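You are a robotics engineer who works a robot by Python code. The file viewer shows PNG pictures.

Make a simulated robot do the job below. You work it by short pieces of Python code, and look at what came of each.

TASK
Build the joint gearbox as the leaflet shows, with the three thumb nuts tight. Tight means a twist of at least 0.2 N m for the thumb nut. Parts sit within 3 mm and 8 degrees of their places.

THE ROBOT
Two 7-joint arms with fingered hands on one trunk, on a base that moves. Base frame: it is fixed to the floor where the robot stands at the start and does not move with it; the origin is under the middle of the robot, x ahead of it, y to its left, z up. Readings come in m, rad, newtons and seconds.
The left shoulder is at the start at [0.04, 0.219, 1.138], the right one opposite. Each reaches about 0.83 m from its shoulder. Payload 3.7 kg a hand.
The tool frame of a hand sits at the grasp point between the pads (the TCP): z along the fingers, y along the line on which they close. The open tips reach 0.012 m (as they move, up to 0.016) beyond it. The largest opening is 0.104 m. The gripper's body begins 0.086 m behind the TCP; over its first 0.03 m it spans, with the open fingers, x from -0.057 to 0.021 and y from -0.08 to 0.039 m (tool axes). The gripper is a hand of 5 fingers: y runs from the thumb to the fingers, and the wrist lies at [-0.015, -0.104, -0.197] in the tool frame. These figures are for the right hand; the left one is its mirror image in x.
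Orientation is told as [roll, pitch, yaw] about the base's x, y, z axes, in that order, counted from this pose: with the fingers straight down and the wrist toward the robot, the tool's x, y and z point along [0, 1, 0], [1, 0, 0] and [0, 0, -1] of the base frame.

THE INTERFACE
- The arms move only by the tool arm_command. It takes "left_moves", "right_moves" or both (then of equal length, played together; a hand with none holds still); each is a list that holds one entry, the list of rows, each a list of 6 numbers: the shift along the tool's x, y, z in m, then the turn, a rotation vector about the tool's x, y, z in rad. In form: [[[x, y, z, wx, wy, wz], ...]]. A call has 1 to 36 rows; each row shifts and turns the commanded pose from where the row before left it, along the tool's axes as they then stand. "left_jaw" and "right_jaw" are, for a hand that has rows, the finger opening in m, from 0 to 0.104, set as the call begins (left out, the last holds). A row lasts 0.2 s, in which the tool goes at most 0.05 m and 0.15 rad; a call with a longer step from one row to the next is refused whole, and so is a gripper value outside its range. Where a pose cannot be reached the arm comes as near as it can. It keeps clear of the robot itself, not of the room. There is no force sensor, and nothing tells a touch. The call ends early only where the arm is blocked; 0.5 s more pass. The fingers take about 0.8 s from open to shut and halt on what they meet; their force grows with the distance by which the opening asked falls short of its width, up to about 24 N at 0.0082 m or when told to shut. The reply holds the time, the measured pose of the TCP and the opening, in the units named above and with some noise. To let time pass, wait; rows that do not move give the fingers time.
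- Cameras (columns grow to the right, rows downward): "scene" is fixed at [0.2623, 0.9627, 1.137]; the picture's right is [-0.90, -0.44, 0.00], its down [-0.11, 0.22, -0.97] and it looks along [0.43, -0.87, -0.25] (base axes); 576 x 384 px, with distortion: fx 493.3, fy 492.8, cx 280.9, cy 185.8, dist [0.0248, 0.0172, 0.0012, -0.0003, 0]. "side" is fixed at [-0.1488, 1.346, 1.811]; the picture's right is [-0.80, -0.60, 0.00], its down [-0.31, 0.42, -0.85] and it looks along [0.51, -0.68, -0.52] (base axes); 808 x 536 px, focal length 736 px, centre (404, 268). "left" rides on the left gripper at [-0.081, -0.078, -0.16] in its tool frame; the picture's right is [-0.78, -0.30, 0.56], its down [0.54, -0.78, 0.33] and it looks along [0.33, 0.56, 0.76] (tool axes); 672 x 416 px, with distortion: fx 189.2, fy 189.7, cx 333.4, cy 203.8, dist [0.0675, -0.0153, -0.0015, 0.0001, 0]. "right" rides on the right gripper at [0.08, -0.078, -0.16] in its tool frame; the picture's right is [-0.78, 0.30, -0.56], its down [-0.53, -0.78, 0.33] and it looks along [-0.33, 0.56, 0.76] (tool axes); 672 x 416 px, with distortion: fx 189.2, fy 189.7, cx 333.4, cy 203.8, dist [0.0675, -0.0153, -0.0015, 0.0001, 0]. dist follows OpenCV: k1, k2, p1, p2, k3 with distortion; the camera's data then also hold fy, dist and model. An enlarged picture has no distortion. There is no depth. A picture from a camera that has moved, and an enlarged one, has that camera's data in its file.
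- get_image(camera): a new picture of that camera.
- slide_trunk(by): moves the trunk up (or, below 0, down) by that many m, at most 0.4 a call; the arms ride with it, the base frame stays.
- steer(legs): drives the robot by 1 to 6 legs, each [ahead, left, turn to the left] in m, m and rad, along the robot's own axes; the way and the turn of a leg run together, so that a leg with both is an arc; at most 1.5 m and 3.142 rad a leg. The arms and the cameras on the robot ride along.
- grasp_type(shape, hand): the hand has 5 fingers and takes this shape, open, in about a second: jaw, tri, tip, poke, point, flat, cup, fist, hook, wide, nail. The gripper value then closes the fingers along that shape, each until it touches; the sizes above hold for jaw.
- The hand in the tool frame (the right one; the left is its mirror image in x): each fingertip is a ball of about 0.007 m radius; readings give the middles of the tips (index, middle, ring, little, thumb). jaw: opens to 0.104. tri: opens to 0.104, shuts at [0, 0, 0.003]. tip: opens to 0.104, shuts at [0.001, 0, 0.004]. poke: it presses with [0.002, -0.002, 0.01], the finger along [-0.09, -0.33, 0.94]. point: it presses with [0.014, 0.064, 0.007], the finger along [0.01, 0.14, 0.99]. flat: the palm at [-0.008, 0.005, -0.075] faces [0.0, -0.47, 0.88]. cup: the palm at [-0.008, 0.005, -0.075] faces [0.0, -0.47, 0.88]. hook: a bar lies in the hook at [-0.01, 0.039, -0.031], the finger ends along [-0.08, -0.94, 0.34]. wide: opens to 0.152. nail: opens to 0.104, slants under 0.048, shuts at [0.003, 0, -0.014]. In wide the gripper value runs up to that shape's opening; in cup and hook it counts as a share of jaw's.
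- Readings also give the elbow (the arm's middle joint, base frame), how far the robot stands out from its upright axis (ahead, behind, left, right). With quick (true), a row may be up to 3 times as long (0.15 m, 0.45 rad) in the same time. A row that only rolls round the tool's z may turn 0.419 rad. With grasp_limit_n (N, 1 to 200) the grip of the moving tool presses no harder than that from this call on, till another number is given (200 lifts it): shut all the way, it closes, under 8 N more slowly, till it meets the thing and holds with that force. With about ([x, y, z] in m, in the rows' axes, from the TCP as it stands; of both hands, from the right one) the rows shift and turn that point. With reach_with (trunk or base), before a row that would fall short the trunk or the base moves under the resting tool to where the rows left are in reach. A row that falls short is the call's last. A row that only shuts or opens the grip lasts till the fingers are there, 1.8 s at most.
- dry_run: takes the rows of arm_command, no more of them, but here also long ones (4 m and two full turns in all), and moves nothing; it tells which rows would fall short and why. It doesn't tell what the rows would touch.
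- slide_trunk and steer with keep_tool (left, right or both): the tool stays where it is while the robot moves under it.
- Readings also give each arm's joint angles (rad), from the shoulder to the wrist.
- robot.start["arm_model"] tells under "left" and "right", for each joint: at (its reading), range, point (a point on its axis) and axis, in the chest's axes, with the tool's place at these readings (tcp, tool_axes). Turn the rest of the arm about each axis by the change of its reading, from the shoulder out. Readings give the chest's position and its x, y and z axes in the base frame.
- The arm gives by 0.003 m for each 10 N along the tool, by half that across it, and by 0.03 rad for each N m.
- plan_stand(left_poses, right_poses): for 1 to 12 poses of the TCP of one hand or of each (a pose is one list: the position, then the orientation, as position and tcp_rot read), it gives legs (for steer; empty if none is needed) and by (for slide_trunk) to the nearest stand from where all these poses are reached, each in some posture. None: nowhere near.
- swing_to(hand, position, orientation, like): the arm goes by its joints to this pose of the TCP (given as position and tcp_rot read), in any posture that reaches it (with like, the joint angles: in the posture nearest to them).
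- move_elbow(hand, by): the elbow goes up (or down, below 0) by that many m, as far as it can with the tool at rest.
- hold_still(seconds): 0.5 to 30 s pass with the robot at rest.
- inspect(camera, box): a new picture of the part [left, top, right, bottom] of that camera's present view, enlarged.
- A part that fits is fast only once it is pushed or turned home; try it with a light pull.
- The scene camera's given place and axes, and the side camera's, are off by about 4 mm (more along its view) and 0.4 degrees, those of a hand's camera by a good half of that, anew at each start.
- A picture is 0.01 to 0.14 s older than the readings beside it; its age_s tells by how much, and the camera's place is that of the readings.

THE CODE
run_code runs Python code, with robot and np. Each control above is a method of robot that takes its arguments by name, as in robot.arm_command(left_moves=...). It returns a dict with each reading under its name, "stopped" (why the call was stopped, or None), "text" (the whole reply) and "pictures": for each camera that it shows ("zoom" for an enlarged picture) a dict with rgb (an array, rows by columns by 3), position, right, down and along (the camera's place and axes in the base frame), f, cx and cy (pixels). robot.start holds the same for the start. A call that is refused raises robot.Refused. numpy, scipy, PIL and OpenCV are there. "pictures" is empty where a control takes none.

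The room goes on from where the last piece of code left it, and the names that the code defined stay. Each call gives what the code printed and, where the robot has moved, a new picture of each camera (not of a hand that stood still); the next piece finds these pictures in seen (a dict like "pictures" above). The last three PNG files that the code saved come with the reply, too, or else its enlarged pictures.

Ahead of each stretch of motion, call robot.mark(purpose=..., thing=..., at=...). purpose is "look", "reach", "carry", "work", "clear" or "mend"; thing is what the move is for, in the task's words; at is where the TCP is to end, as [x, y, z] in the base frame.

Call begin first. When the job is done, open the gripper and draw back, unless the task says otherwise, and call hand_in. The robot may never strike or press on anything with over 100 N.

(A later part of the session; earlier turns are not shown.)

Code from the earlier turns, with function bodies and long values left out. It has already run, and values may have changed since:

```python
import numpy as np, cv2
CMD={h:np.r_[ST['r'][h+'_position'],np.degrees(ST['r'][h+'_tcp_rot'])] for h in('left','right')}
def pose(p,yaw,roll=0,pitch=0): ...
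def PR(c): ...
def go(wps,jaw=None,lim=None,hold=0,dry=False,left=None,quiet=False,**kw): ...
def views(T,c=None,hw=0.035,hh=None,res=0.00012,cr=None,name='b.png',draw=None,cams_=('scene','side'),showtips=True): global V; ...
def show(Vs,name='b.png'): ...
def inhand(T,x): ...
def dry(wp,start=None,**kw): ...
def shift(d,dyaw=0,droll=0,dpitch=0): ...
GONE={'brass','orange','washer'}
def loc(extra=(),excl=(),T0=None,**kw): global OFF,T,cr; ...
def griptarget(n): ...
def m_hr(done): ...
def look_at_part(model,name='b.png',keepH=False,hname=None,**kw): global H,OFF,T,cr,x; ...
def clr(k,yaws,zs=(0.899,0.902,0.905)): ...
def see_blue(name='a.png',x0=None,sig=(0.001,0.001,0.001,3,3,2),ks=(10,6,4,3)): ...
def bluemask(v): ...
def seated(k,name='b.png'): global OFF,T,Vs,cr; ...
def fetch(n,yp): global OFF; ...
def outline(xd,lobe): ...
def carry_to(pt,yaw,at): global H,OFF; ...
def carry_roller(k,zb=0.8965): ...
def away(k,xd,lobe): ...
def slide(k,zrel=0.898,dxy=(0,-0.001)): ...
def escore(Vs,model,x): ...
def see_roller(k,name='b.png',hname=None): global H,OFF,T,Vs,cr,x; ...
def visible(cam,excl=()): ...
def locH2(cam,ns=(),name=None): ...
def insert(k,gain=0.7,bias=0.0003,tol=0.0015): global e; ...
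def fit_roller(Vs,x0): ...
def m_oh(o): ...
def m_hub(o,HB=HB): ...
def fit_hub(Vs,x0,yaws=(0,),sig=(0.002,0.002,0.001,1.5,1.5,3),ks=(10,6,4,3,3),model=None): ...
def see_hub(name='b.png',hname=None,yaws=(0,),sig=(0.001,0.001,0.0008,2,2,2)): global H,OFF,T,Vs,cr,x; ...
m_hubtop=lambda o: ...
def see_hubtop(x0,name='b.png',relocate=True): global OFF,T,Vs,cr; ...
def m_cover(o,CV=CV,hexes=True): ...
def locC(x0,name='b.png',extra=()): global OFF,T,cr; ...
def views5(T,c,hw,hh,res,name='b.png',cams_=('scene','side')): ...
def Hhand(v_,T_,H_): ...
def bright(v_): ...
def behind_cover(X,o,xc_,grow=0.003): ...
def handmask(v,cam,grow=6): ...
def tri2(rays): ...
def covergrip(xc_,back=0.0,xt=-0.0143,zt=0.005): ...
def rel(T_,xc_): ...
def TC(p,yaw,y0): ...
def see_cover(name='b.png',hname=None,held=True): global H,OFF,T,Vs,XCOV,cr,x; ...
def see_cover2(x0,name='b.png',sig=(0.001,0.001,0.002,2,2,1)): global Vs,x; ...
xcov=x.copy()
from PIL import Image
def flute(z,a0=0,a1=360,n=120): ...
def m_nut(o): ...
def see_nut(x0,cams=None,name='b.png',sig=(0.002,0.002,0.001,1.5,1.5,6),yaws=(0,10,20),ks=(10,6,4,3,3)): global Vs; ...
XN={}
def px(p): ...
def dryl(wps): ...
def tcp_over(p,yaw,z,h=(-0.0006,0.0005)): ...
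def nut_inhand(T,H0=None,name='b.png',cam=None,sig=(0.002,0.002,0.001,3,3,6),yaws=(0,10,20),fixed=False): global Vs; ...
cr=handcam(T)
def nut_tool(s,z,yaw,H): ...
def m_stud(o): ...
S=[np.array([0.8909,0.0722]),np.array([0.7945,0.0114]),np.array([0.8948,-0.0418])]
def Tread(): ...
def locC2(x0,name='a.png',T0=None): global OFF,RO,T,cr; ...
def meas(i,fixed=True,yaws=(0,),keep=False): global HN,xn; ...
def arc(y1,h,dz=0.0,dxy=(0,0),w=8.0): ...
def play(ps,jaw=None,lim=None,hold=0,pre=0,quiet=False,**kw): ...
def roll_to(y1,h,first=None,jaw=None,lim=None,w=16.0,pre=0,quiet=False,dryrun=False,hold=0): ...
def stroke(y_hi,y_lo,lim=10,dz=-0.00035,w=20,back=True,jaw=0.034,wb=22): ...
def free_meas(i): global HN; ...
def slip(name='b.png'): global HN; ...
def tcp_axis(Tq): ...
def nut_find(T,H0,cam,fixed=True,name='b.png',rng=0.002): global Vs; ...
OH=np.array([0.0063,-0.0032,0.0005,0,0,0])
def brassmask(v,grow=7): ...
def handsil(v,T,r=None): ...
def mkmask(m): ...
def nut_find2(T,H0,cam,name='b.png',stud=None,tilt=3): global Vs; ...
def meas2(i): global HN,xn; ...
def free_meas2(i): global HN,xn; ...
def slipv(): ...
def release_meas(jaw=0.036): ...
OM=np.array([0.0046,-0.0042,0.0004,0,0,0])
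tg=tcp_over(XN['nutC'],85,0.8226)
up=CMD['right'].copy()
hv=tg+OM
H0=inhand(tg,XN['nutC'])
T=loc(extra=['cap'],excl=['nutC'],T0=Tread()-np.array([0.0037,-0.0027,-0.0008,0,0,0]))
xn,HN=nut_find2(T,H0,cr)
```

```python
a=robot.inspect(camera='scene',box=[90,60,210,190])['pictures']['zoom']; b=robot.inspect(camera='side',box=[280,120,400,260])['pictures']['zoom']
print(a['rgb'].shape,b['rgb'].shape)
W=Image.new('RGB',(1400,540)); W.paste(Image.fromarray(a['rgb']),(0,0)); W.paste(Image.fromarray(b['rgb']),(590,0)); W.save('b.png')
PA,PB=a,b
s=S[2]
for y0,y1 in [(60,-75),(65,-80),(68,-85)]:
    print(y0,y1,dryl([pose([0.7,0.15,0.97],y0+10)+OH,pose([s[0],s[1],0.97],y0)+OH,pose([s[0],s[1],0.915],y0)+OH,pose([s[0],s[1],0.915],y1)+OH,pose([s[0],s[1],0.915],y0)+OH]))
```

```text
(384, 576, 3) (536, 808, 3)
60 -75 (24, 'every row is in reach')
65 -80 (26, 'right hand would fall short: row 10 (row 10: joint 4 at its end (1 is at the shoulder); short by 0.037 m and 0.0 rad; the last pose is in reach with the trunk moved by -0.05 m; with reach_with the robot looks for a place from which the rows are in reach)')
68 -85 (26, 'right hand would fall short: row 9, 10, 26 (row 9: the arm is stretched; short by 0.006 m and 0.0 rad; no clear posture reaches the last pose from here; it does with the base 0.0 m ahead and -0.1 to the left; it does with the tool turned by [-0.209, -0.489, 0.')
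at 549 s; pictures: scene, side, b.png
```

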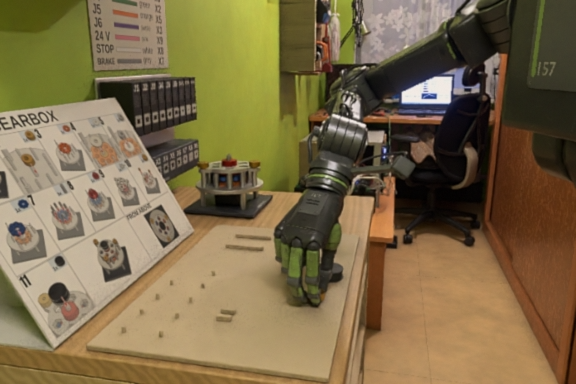

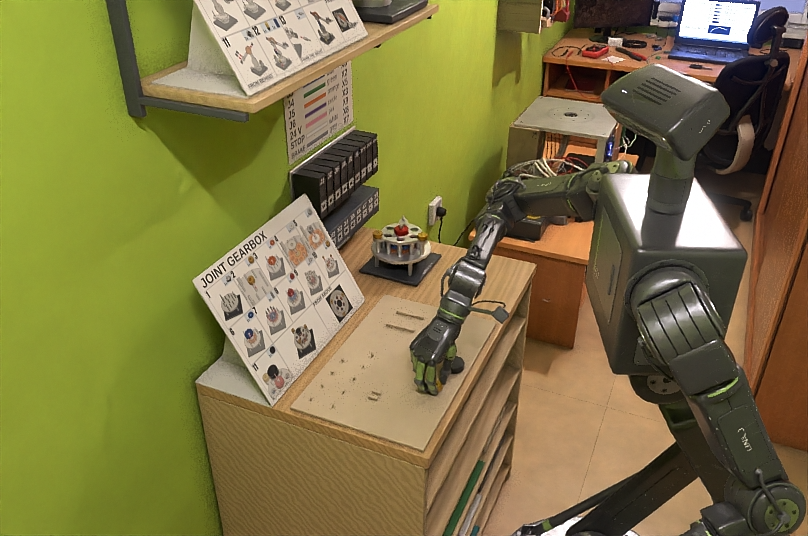

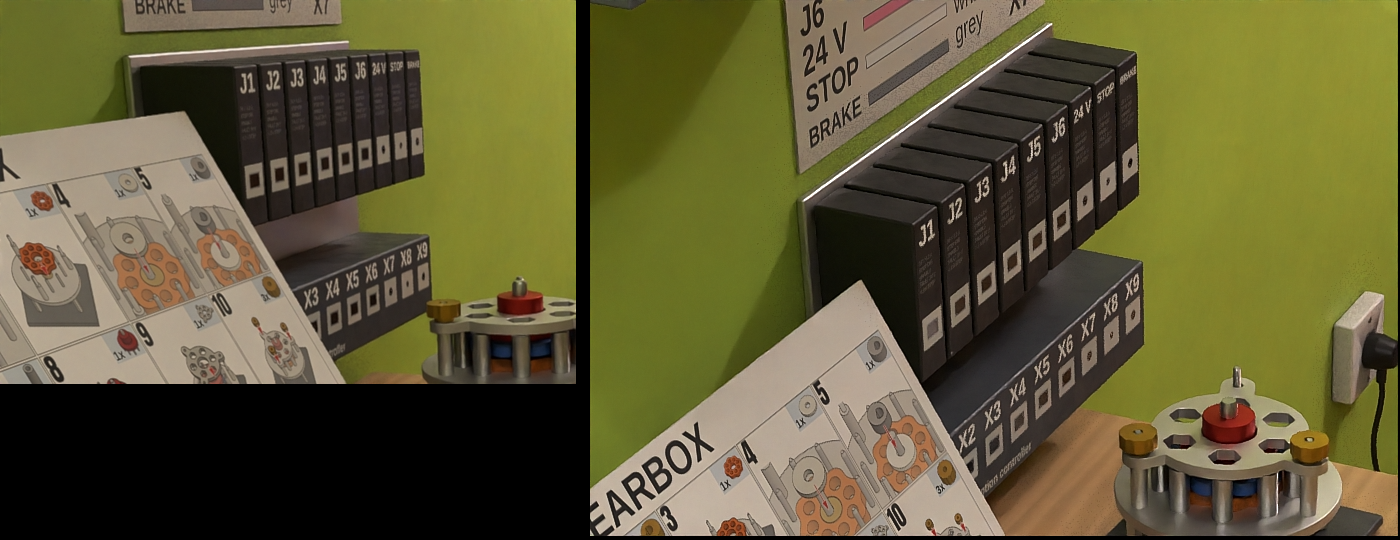

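```python
def rayp(p,u,v):
    d=np.array(p['along'])+(u-p['cx'])/p['f']*np.array(p['right'])+(v-p['cy'])/p['f']*np.array(p['down']); return np.array(p['position']),d/np.linalg.norm(d)
def trip(a,b):
    A=np.zeros((3,3)); B=np.zeros(3)
    for o,d in (a,b): M_=np.eye(3)-np.outer(d,d); A+=M_; B+=M_@o
    return np.linalg.solve(A,B)
c1=trip(rayp(PA,233,67),rayp(PB,911-590,223)); c2=trip(rayp(PA,419,51),rayp(PB,1137-590,52)); ref=trip(rayp(PA,520,279),rayp(PB,1229-590,401))
print(c1,c2,ref,'stub in my map',[0.8602,0.0128,0.925])
c1+=np.array([0.8602,0.0128,0.925])-ref; c2+=np.array([0.8602,0.0128,0.925])-ref; print(c1,c2)
u=(c2-c1)[:2]; u/=np.linalg.norm(u); n=np.array([u[1],-u[0]]); 
for i,yy in [(0,-55),(2,-60),(2,-70),(2,-75),(2,-80)]:
    p,R=PR(pose([S[i][0],S[i][1],0.915],yy)); cpos=p+R@[0.08,-0.078,-0.16]; print(i,yy,cpos,abs((cpos-c1)[:2]@n))
for i,yy in [(0,70),(2,60)]:
    p,R=PR(pose([S[i][0],S[i][1],0.915],yy)); cpos=p+R@[-0.058,0.05,-0.08]; print(i,yy,cpos,abs((cpos-c1)[:2]@n))
Image.fromarray(np.zeros((10,10,3),np.uint8)).save('b.png')
```

```text
[0.9528 0.2134 1.0931] [ 1.0215 -0.0899  1.0927] [0.8454 0.0374 0.9303] stub in my map [0.8602, 0.0128, 0.925]
[0.9676 0.1888 1.0878] [ 1.0363 -0.1145  1.0874]
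0 -55 [0.9117 0.1818 1.075 ] 0.05603864146147259
2 -60 [0.9251 0.0657 1.075 ] 0.06863090046623083
2 -70 [0.9433 0.0589 1.075 ] 0.05238939575051308
2 -75 [0.9519 0.0542 1.075 ] 0.045032605913178106
2 -80 [0.96   0.0489 1.075 ] 0.03826112004055237
0 70 [0.9625 0.0991 0.995 ] 0.024752642752860446
2 60 [ 0.97   -0.0275  0.995 ] 0.0454092379704345
at 549 s; pictures: b.png
```

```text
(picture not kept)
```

```python
robot.mark(purpose='carry',thing='thumb nut',at=[S[2][0],S[2][1],0.917])
OH=np.array([0.0072,-0.0040,0.0006,0,0,0])
a=CMD['right'].copy(); a[2]=0.94
h=nut_tool(S[2],0.916+0.005,58,HN)+OH; b=h.copy(); b[2]=0.975; b2=b.copy(); b2[:2]+=[-0.11,0.115]; b2[5]=64; b2[2]=0.985
wps=[a,b2,b,(h,0.012)]; bl=[0.06,0.05,0.025]
d=dry(wps,blend=bl); print(d)
if 'every' in d[1]:
    go(wps,blend=bl)
    GONE.add('nutC'); OFF=OH.copy()
    locC2(xcov,'a.png'); xn,HN=nut_find2(T,HN,cr,stud=2)
```

```text
(21, 'every row is in reach')
t 554.5 stop None pos [0.9004, -0.0458, 0.934] rpy [-0.46  0.   57.52] w 0.0189 q [1.19, 1.185, -1.148, 0.518, 2.047, -1.213, -1.237] chest [0.1413, 0.2281, 1.2029]
  rows 21 cmd [ 0.9012 -0.045   0.9342  0.      0.     58.    ] tips [[0.0079, 0.0136, 0.0045], [-0.0087, 0.0165, 0.0023], [-0.0005, -0.0184, 0.0026]]
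T [ 0.8942 -0.0439  0.9345 -0.1763 -0.0323 57.5504] cmd-T [ 7.01 -1.08 -0.25  0.18  0.03  0.45] read-T [ 6.17 -1.87 -0.46] score 0.29
hand only [  0.8956  -0.0454   0.9221  -0.3193  -0.4307 -17.4554] 0.27
nut [  0.8958  -0.0454   0.9221  -0.2734  -1.1436 -16.9939] 0.27 in hand [-2.0902 -0.3975 12.4092]
nut - stud [ 1.0142 -3.5986] collar over cover 20.06
at 554 s; pictures: scene, right, side, a.png, b.png
```

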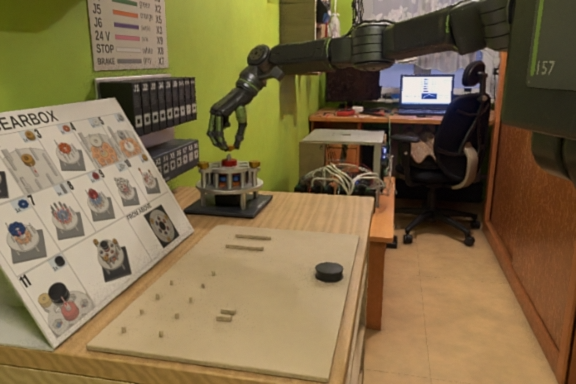

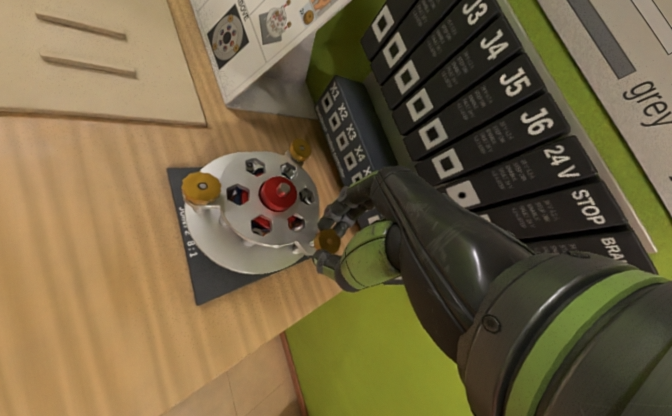

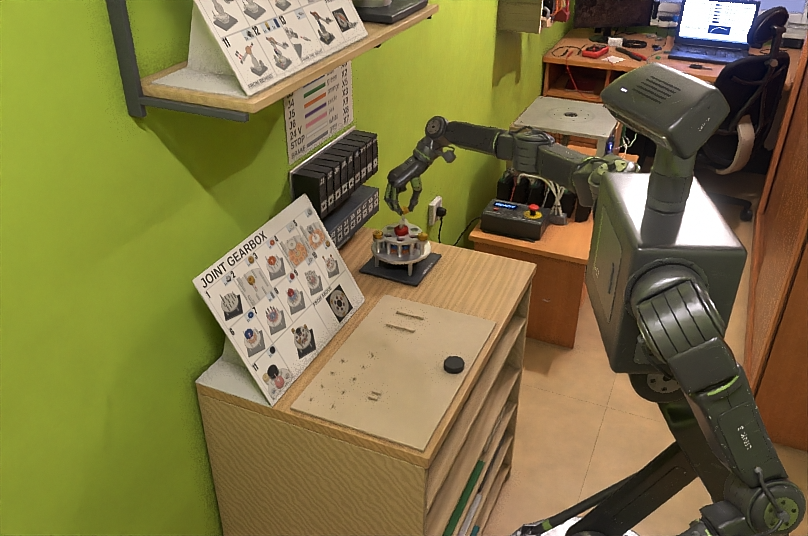

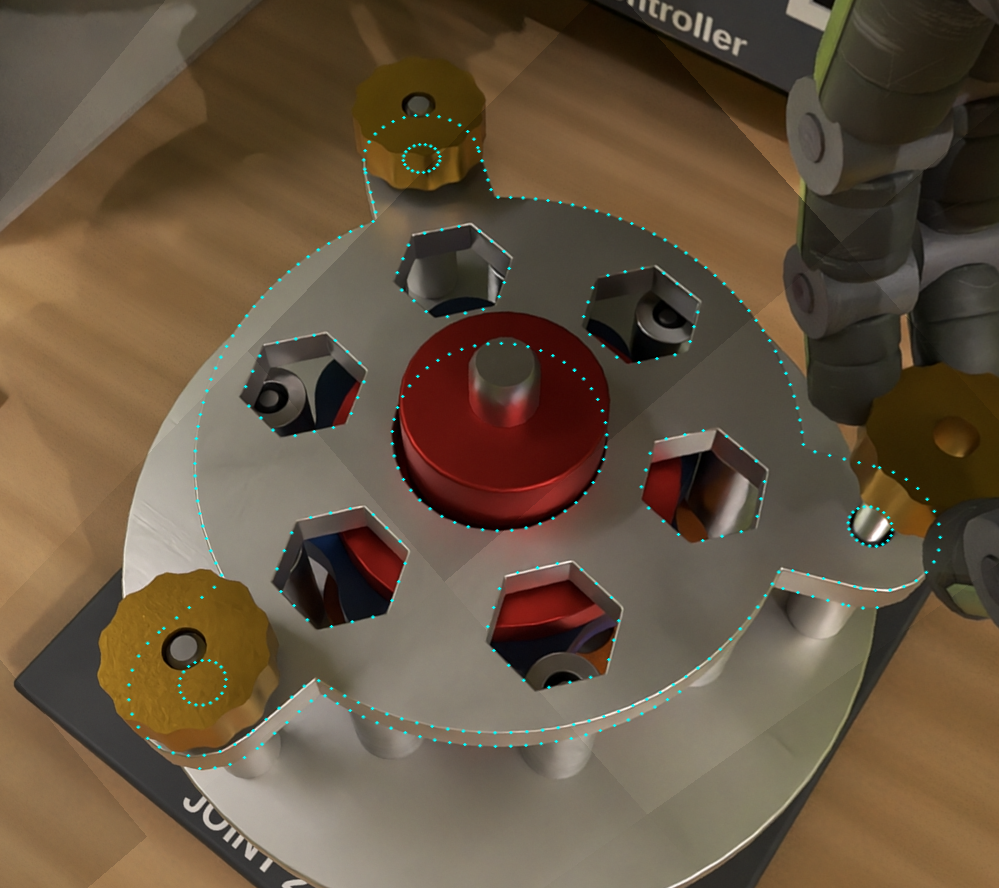

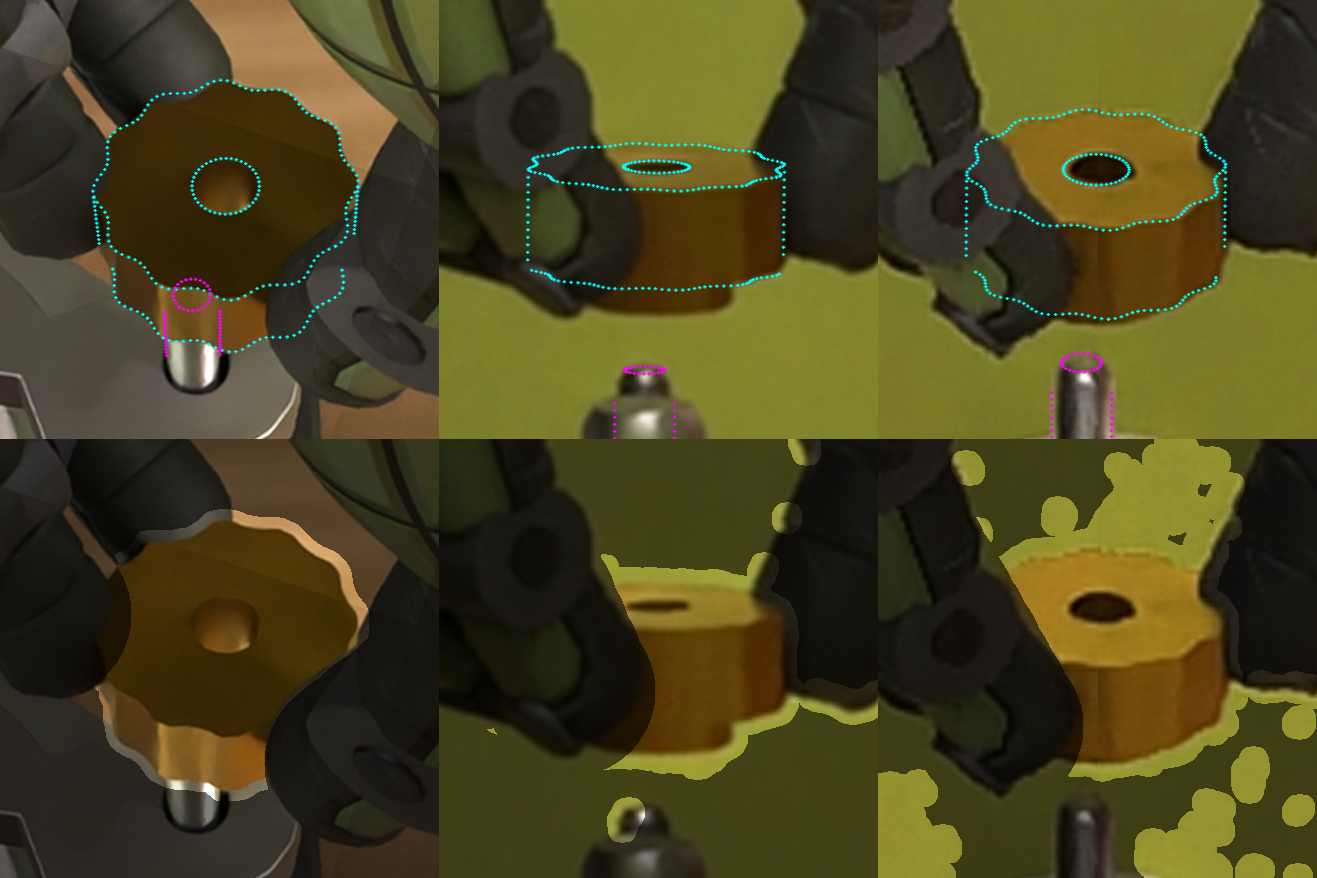

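```python
go([shift([-0.0007,0.0025,-0.0042])],v=0.004)
e=meas2(2)
```

```text
t 555.3 stop None pos [0.8995, -0.0419, 0.9299] rpy [-0.34 -0.06 57.35] w 0.0189 q [1.168, 1.192, -1.143, 0.546, 2.056, -1.194, -1.227] chest [0.1413, 0.2282, 1.2029]
  rows 3 cmd [ 0.9005 -0.0425  0.93    0.      0.     58.    ] tips [[0.0079, 0.0136, 0.0045], [-0.0087, 0.0165, 0.0023], [-0.0005, -0.0184, 0.0026]]
T [ 0.8928 -0.0409  0.9299 -0.1192 -0.0592 57.4762] cmd-T [ 7.75 -1.65  0.13  0.12  0.06  0.52] read-T [ 6.72 -1.04  0.01] score 0.28
hand only [  0.8942  -0.0425   0.9175  -0.9294  -0.5708 -17.4828] 0.26
nut [  0.894   -0.0424   0.9179  -0.242   -0.8492 -16.7358] 0.25 in hand [-1.8434 -0.6145 11.9592]
nut - stud [-0.7651 -0.5762] collar over cover 15.93
at 555 s; pictures: scene, right, side, b.png
```

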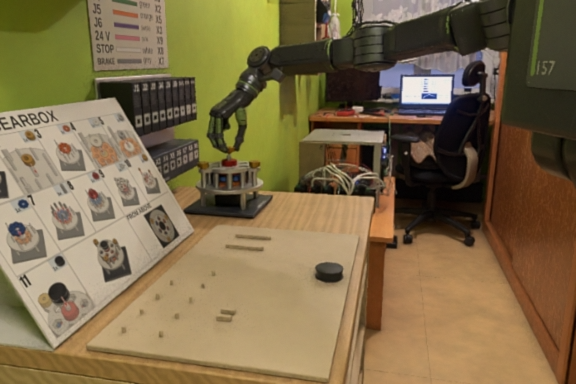

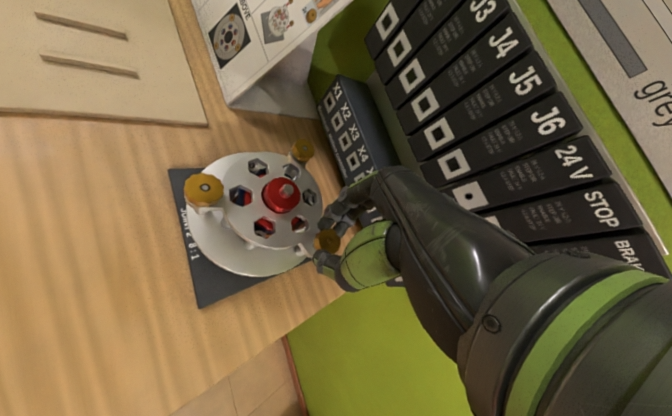

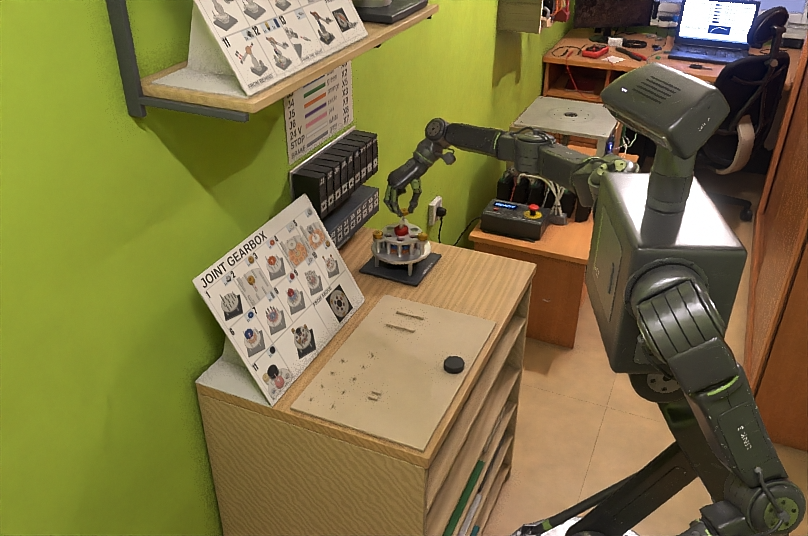

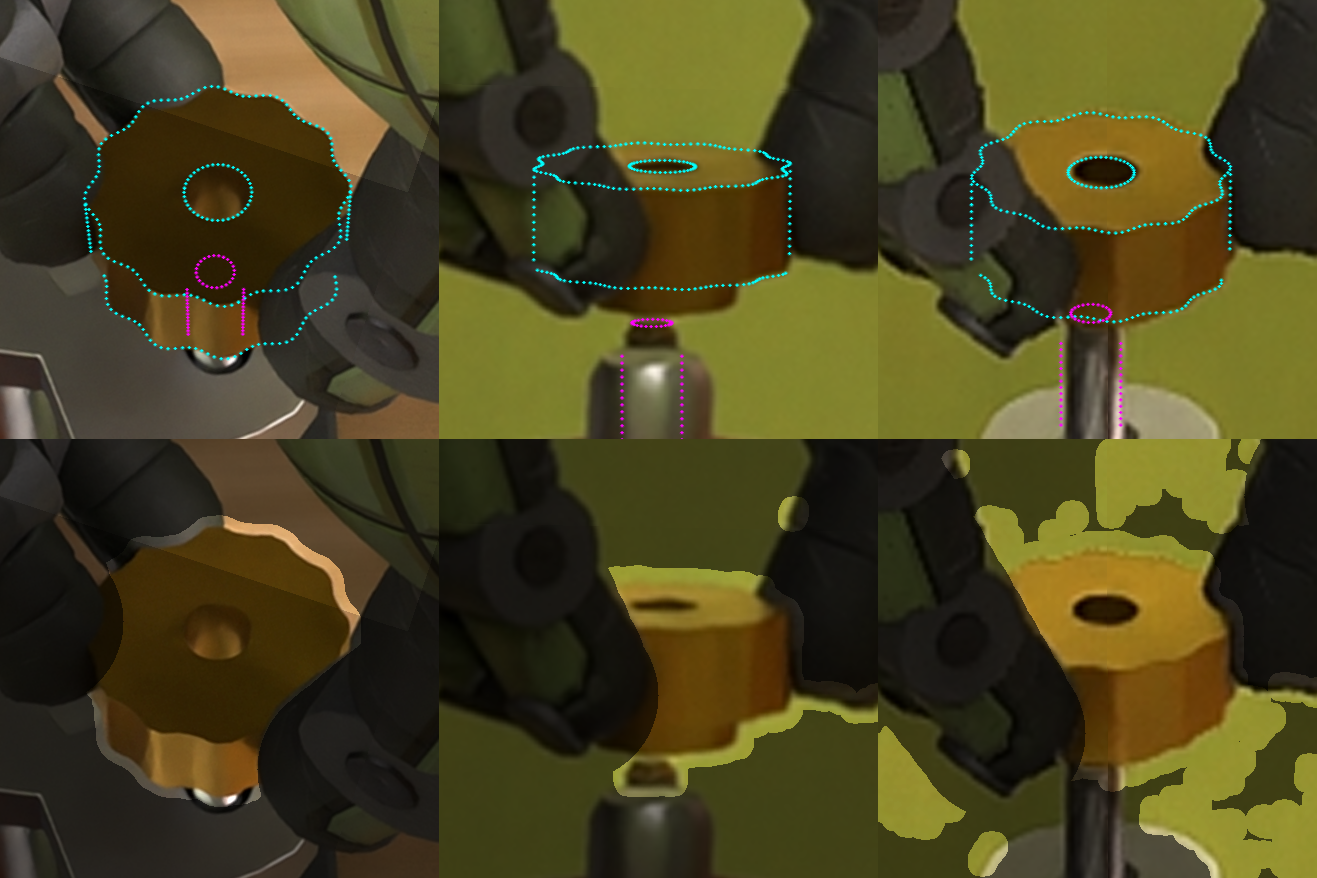

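```python
a=shift([0.0006,0.0004,-0.0010]); b=a.copy(); b[2]-=0.0036
go([(a,0.001),(b,0.002)],v=0.002,blend=0.0003)
e=meas2(2)
```

```text
t 556.5 stop None pos [0.8993, -0.0438, 0.9263] rpy [-0.23 -0.06 57.47] w 0.0189 q [1.166, 1.178, -1.141, 0.52, 2.056, -1.196, -1.241] chest [0.1413, 0.2282, 1.2029]
  rows 5 cmd [ 0.9011 -0.0421  0.9254  0.      0.     58.    ] tips [[0.0079, 0.0136, 0.0045], [-0.0087, 0.0165, 0.0023], [0.0004, -0.0168, 0.0033]]
T [ 0.8938 -0.0408  0.9264 -0.0902 -0.0551 57.5313] cmd-T [ 7.29 -1.35 -0.97  0.09  0.06  0.47] read-T [ 5.45 -3.04 -0.09] score 0.28
hand only [  0.895   -0.0424   0.9144  -0.9816  -0.4    -17.3517] 0.28
nut [  0.895   -0.0423   0.9143  -0.539   -0.284  -17.3217] 0.28 in hand [-1.775  -0.6563 12.081 ]
nut - stud [ 0.2173 -0.4709] collar over cover 12.31
at 556 s; pictures: scene, right, side, b.png
```

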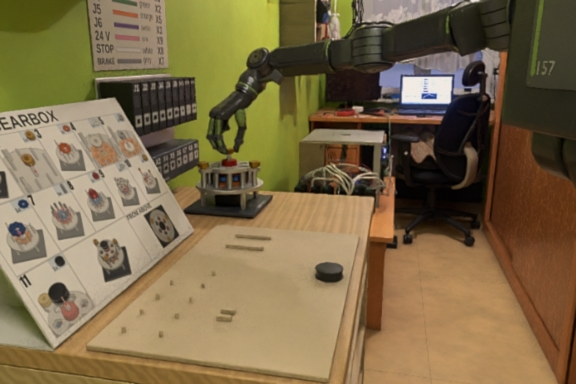

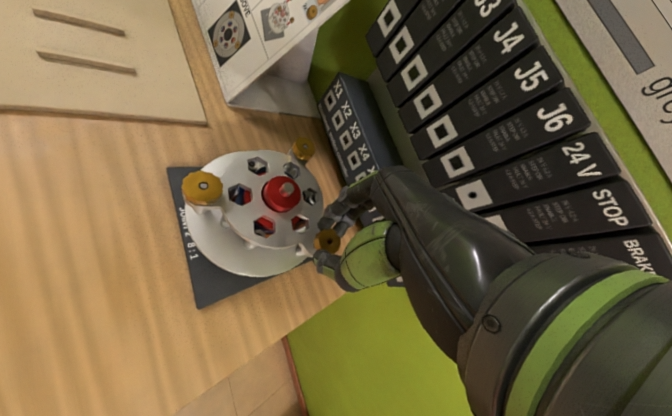

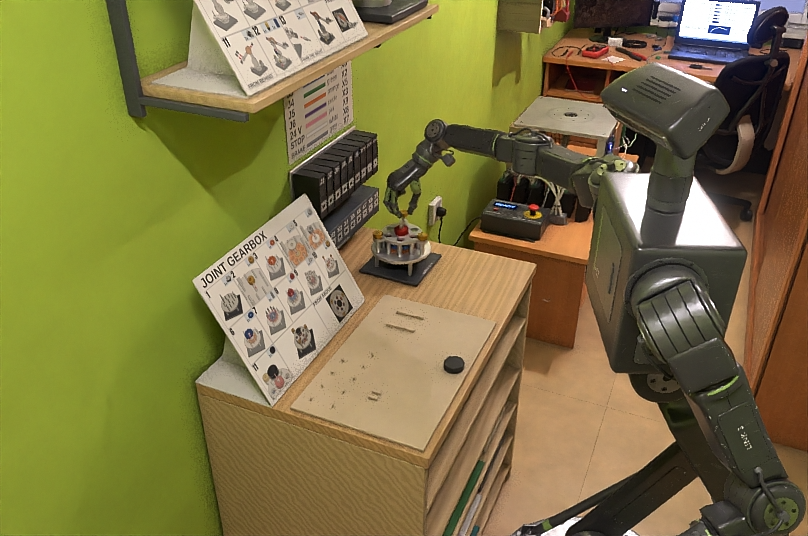

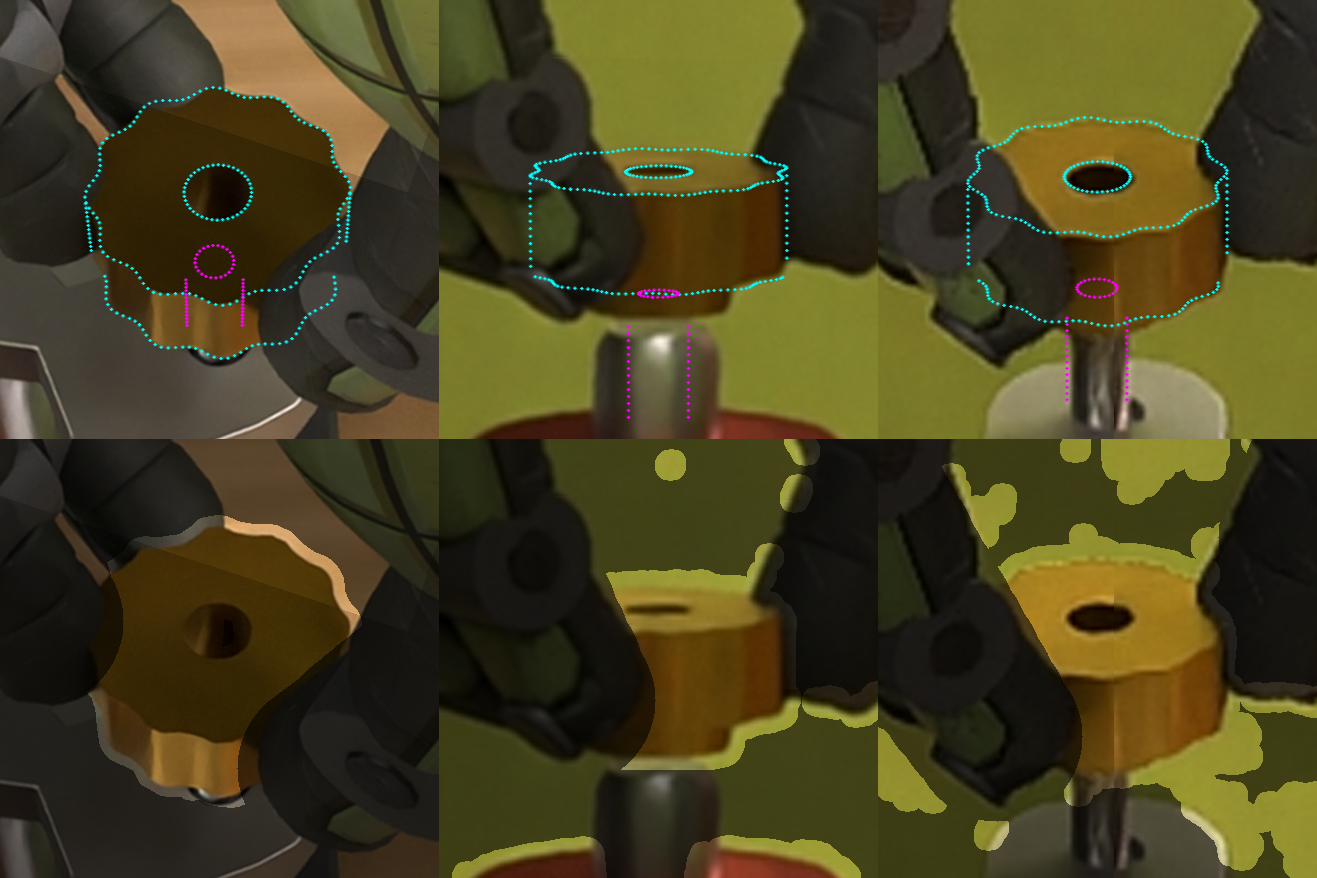

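```python
go([shift([-0.0001,0.0002,-0.003])],v=0.003,quiet=True)
e=meas2(2)
if xn[2]<0.9125:
    go([shift([0,0,-(xn[2]-0.906)-0.0012])],v=0.004)
    e=meas2(2)
```

```text
T [ 0.8927 -0.0401  0.9219 -0.1785 -0.1092 57.4487] cmd-T [ 8.3  -1.82  0.55  0.18  0.11  0.55] read-T [ 6.17 -2.21 -0.97] score 0.27
hand only [  0.8942  -0.0417   0.9099  -0.5944  -0.8881 -17.1545] 0.28
nut [  0.8945  -0.0417   0.9095  -0.4129  -1.4977 -16.5806] 0.28 in hand [-2.3148 -0.4391 12.3318]
nut - stud [-0.3062  0.0892] collar over cover 7.54
t 558.8 stop None pos [0.8992, -0.0424, 0.9181] rpy [-0.4  -0.23 57.41] w 0.0186 q [1.141, 1.173, -1.131, 0.515, 2.07, -1.182, -1.255] chest [0.1412, 0.2283, 1.2029]
  rows 3 cmd [ 0.901  -0.0419  0.9177  0.      0.     58.    ] tips [[0.0079, 0.0136, 0.0045], [-0.0087, 0.0165, 0.0023], [0.0004, -0.0168, 0.0033]]
T [ 0.8932 -0.0403  0.918  -0.183  -0.0853 57.4846] cmd-T [ 7.82 -1.58 -0.36  0.18  0.09  0.52] read-T [ 5.98 -2.07  0.06] score 0.26
hand only [  0.8952  -0.0419   0.9059  -0.4154  -0.3348 -17.4194] 0.28
nut [  0.8952  -0.0417   0.906    0.6291  -0.6273 -16.7434] 0.27 in hand [-2.4047 -0.0751 12.057 ]
nut - stud [0.4461 0.1126] collar over cover 3.99
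at 559 s; pictures: scene, right, side, b.png
```

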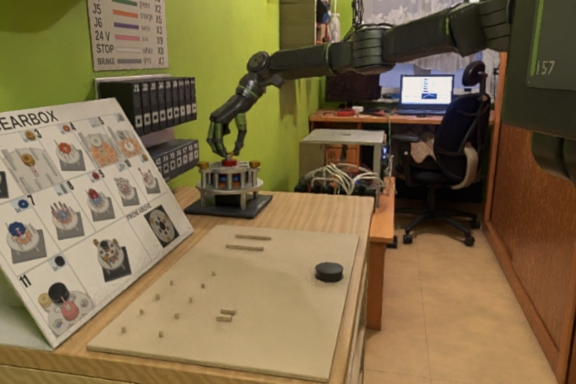

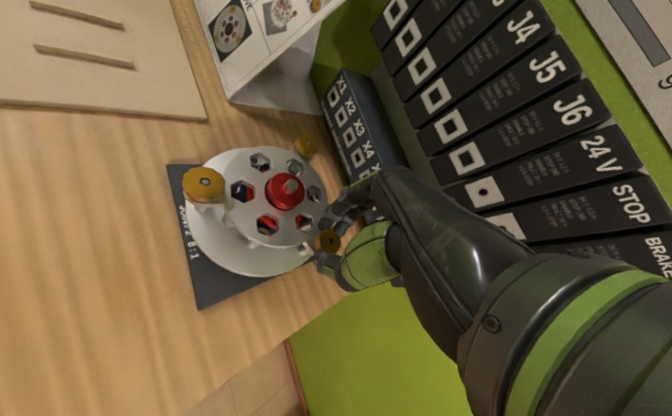

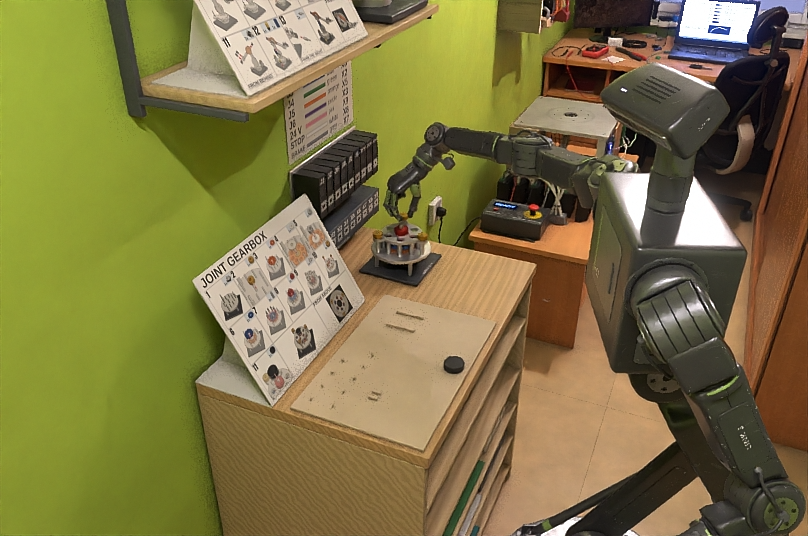

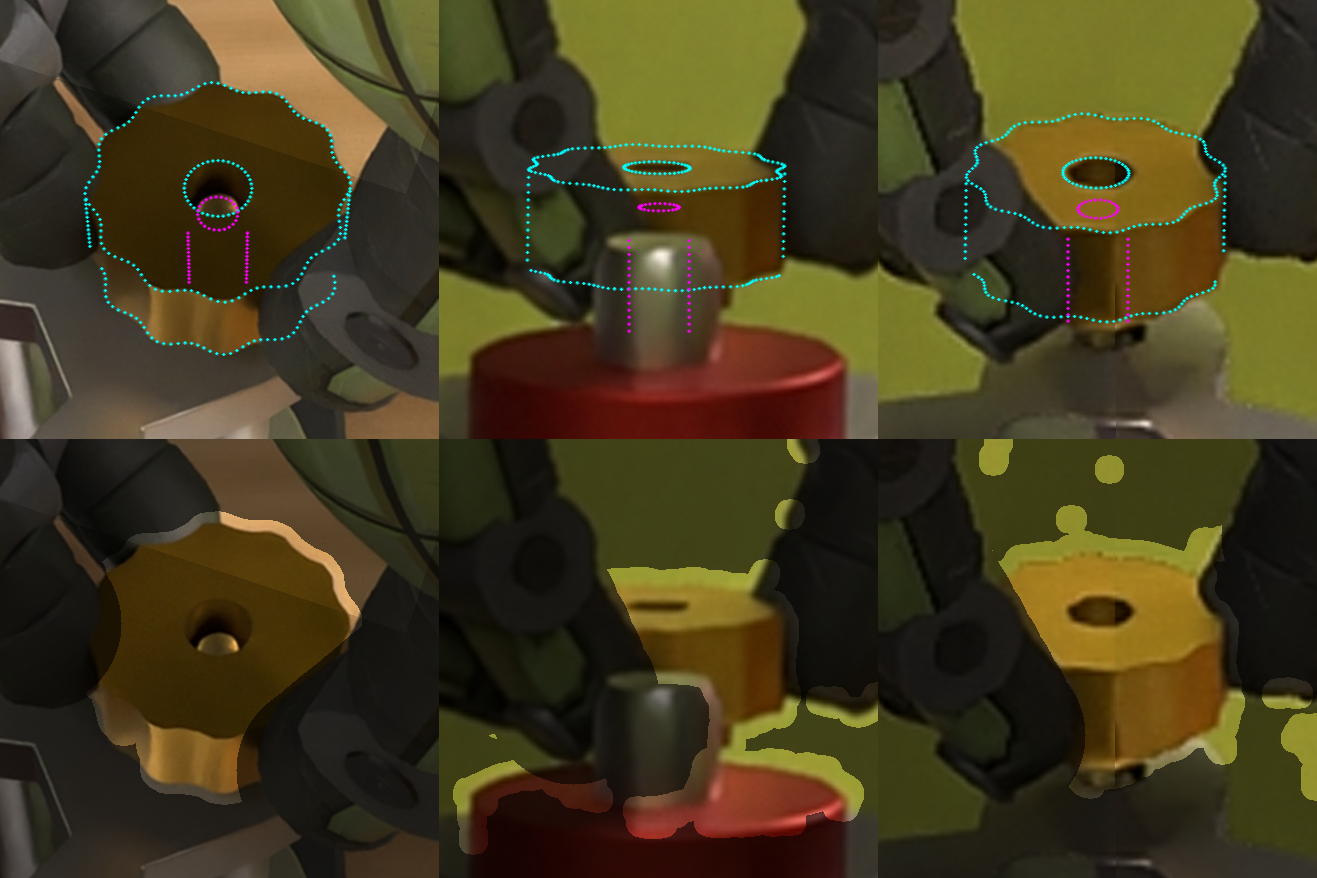

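```python
robot.mark(purpose='work',thing='thumb nut',at=[S[2][0],S[2][1],0.915])
hN=(-0.0019,-0.0002)
d=roll_to(-68,hN,first=[-0.0003,-0.0004,-0.001],w=16,dryrun=True); print(d)
roll_to(-68,hN,first=[-0.0003,-0.0004,-0.001],w=16)
v,y=slipv(); locC2(xcov,None)
show([v])
```

```text
every row is in reach
t 561.1 stop None pos [0.9015, -0.0422, 0.9179] rpy [  0.23   0.   -68.47] w 0.0165 q [1.243, 1.086, -1.34, 0.972, 0.836, -1.517, 1.733] chest [0.1419, 0.2288, 1.2052]
  rows 10 cmd [  0.9041  -0.043    0.9167   0.       0.     -68.    ] tips [[0.0089, 0.0149, 0.0038], [-0.0086, 0.0173, 0.0038], [0.0009, -0.0162, 0.003]]
   cmd yaw -68.0 lag -0.47 nut in hand yaw 15.5 nut yaw mod30 7.5 pos [-1.3  0.5 11.9] sc 0.33 w 0.0165 [[0.0089, 0.0149, 0.0038], [-0.0086, 0.0173, 0.0038], [0.0009, -0.0162, 0.003]]
T [  0.8958  -0.041    0.9172   0.0964  -0.0843 -68.2826] cmd-T [ 8.29 -2.   -0.56 -0.1   0.08  0.28] read-T [ 5.71 -1.24  0.66] score 0.27
at 561 s; pictures: scene, right, side, b.png
```

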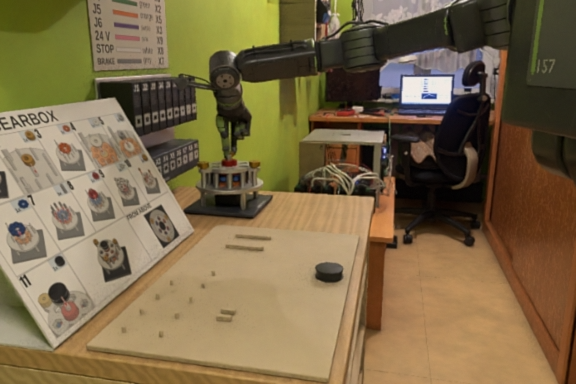

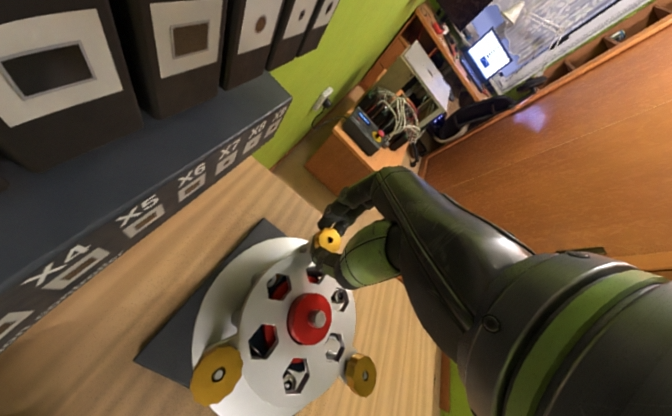

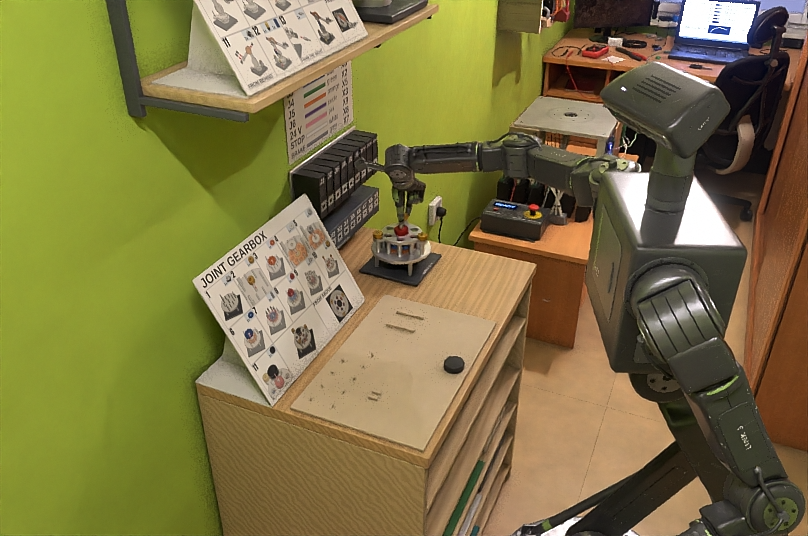

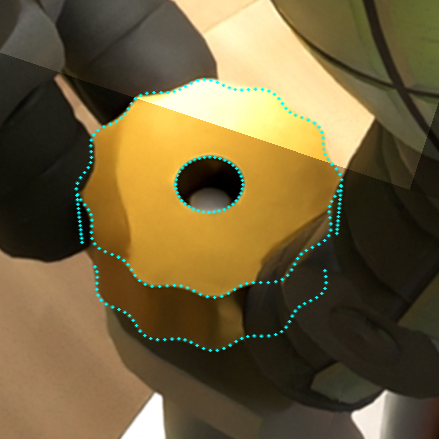

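```python
hN=(-0.0008,-0.0002)
r=roll_to(58,hN,first=[-0.0010,-0.0006,0.0012],jaw=0.034,w=22)
xn[2]-=0.0003; free_meas2(2); YL=[xn[5]%30]
if not r['stopped'] and 0.9052<xn[2]<0.9059:
    for k in range(5):
        r=stroke(58,-68,dz=-0.0003)
        if r['stopped']: break
        xn[2]-=0.00034
        if k in (1,4): free_meas2(2); YL.append(xn[5]%30)
print(YL)
```

```text
t 563.6 stop None pos [0.8997, -0.042, 0.9172] rpy [ 0.   -0.06 57.52] w 0.0344 q [1.182, 1.159, -1.222, 0.476, 2.133, -1.183, -1.279] chest [0.1422, 0.2268, 1.2043]
  rows 8 cmd [ 0.9017 -0.0431  0.9179  0.      0.     58.    ] tips [[0.0093, 0.0246, 0.0035], [-0.0091, 0.0247, 0.0041], [0.0002, -0.0247, 0.0029]]
T [ 0.8937 -0.0399  0.9172  0.1199 -0.041  57.5207] cmd-T [ 7.95 -3.22  0.7  -0.12  0.04  0.48] read-T [ 5.96 -2.14  0.03] score 0.27
hand only [  0.8949  -0.0418   0.906    0.0268  -0.0218 -23.3898] 0.39
nut [  0.895   -0.0419   0.9057  -0.1509  -0.3423 -23.2127] 0.38 in hand [-2.1921 -1.0582 11.4802]
nut - stud [ 0.2048 -0.1059] collar over cover 3.69
t 566.4 end [0.9018, -0.0429, 0.9165] [  0.4   0.1 -69.1] 0.0182 None
t 569.5 back [0.9, -0.0439, 0.9171] [ 0.2 -0.3 57.5] 0.0341 None
t 572.8 end [0.9016, -0.0434, 0.9158] [  0.1  -0.1 -69. ] 0.0178 None
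t 576.5 back [0.8999, -0.0425, 0.9159] [ 0.  -0.1 57.5] 0.0341 None
T [ 0.8943 -0.0401  0.9171  0.0707 -0.0337 57.5671] cmd-T [ 7.36 -2.97  0.18 -0.07  0.03  0.43] read-T [ 5.58 -2.39 -1.2 ] score 0.26
hand only [ 0.8948 -0.0417  0.9053 -0.0089 -0.0144 -4.1764] 0.39
nut [ 0.8949 -0.0418  0.905  -0.2981 -0.2965 -4.2242] 0.39 in hand [-1.4428 -1.1217 12.0493]
nut - stud [ 0.132  -0.0191] collar over cover 3.04
t 579.8 end [0.901, -0.0421, 0.9171] [  0.2   0.2 -68.6] 0.0173 None
t 582.8 back [0.901, -0.0446, 0.9163] [-0.2 -0.3 57.4] 0.0339 None
t 586.3 end [0.9019, -0.0435, 0.9158] [  0.1   0.2 -68.5] 0.0189 None
t 589.3 back [0.9001, -0.0433, 0.9163] [-0.2  0.1 57.4] 0.0354 None
t 592.5 end [0.9008, -0.0433, 0.9167] [  0.1   0.1 -68.8] 0.0175 None
t 596.3 back [0.8986, -0.0437, 0.9161] [ 0.1 -0.1 57.5] 0.0344 None
T [ 0.8935 -0.0415  0.9174  0.1291 -0.0907 57.4476] cmd-T [ 8.15 -1.54 -1.04 -0.13  0.09  0.55] read-T [ 5.06 -2.16 -1.31] score 0.27
hand only [ 0.8948 -0.0418  0.9043 -0.0251  0.0094 -8.066 ] 0.4
nut [ 0.895  -0.0419  0.904  -0.2643 -0.3783 -8.3229] 0.4 in hand [-1.4501  0.4746 13.4249]
nut - stud [ 0.2001 -0.0889] collar over cover 1.98
[np.float64(6.7872650330246955), np.float64(25.775834036058402), np.float64(21.677114257272393)]
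at 596 s; pictures: scene, right, side, b.png
```

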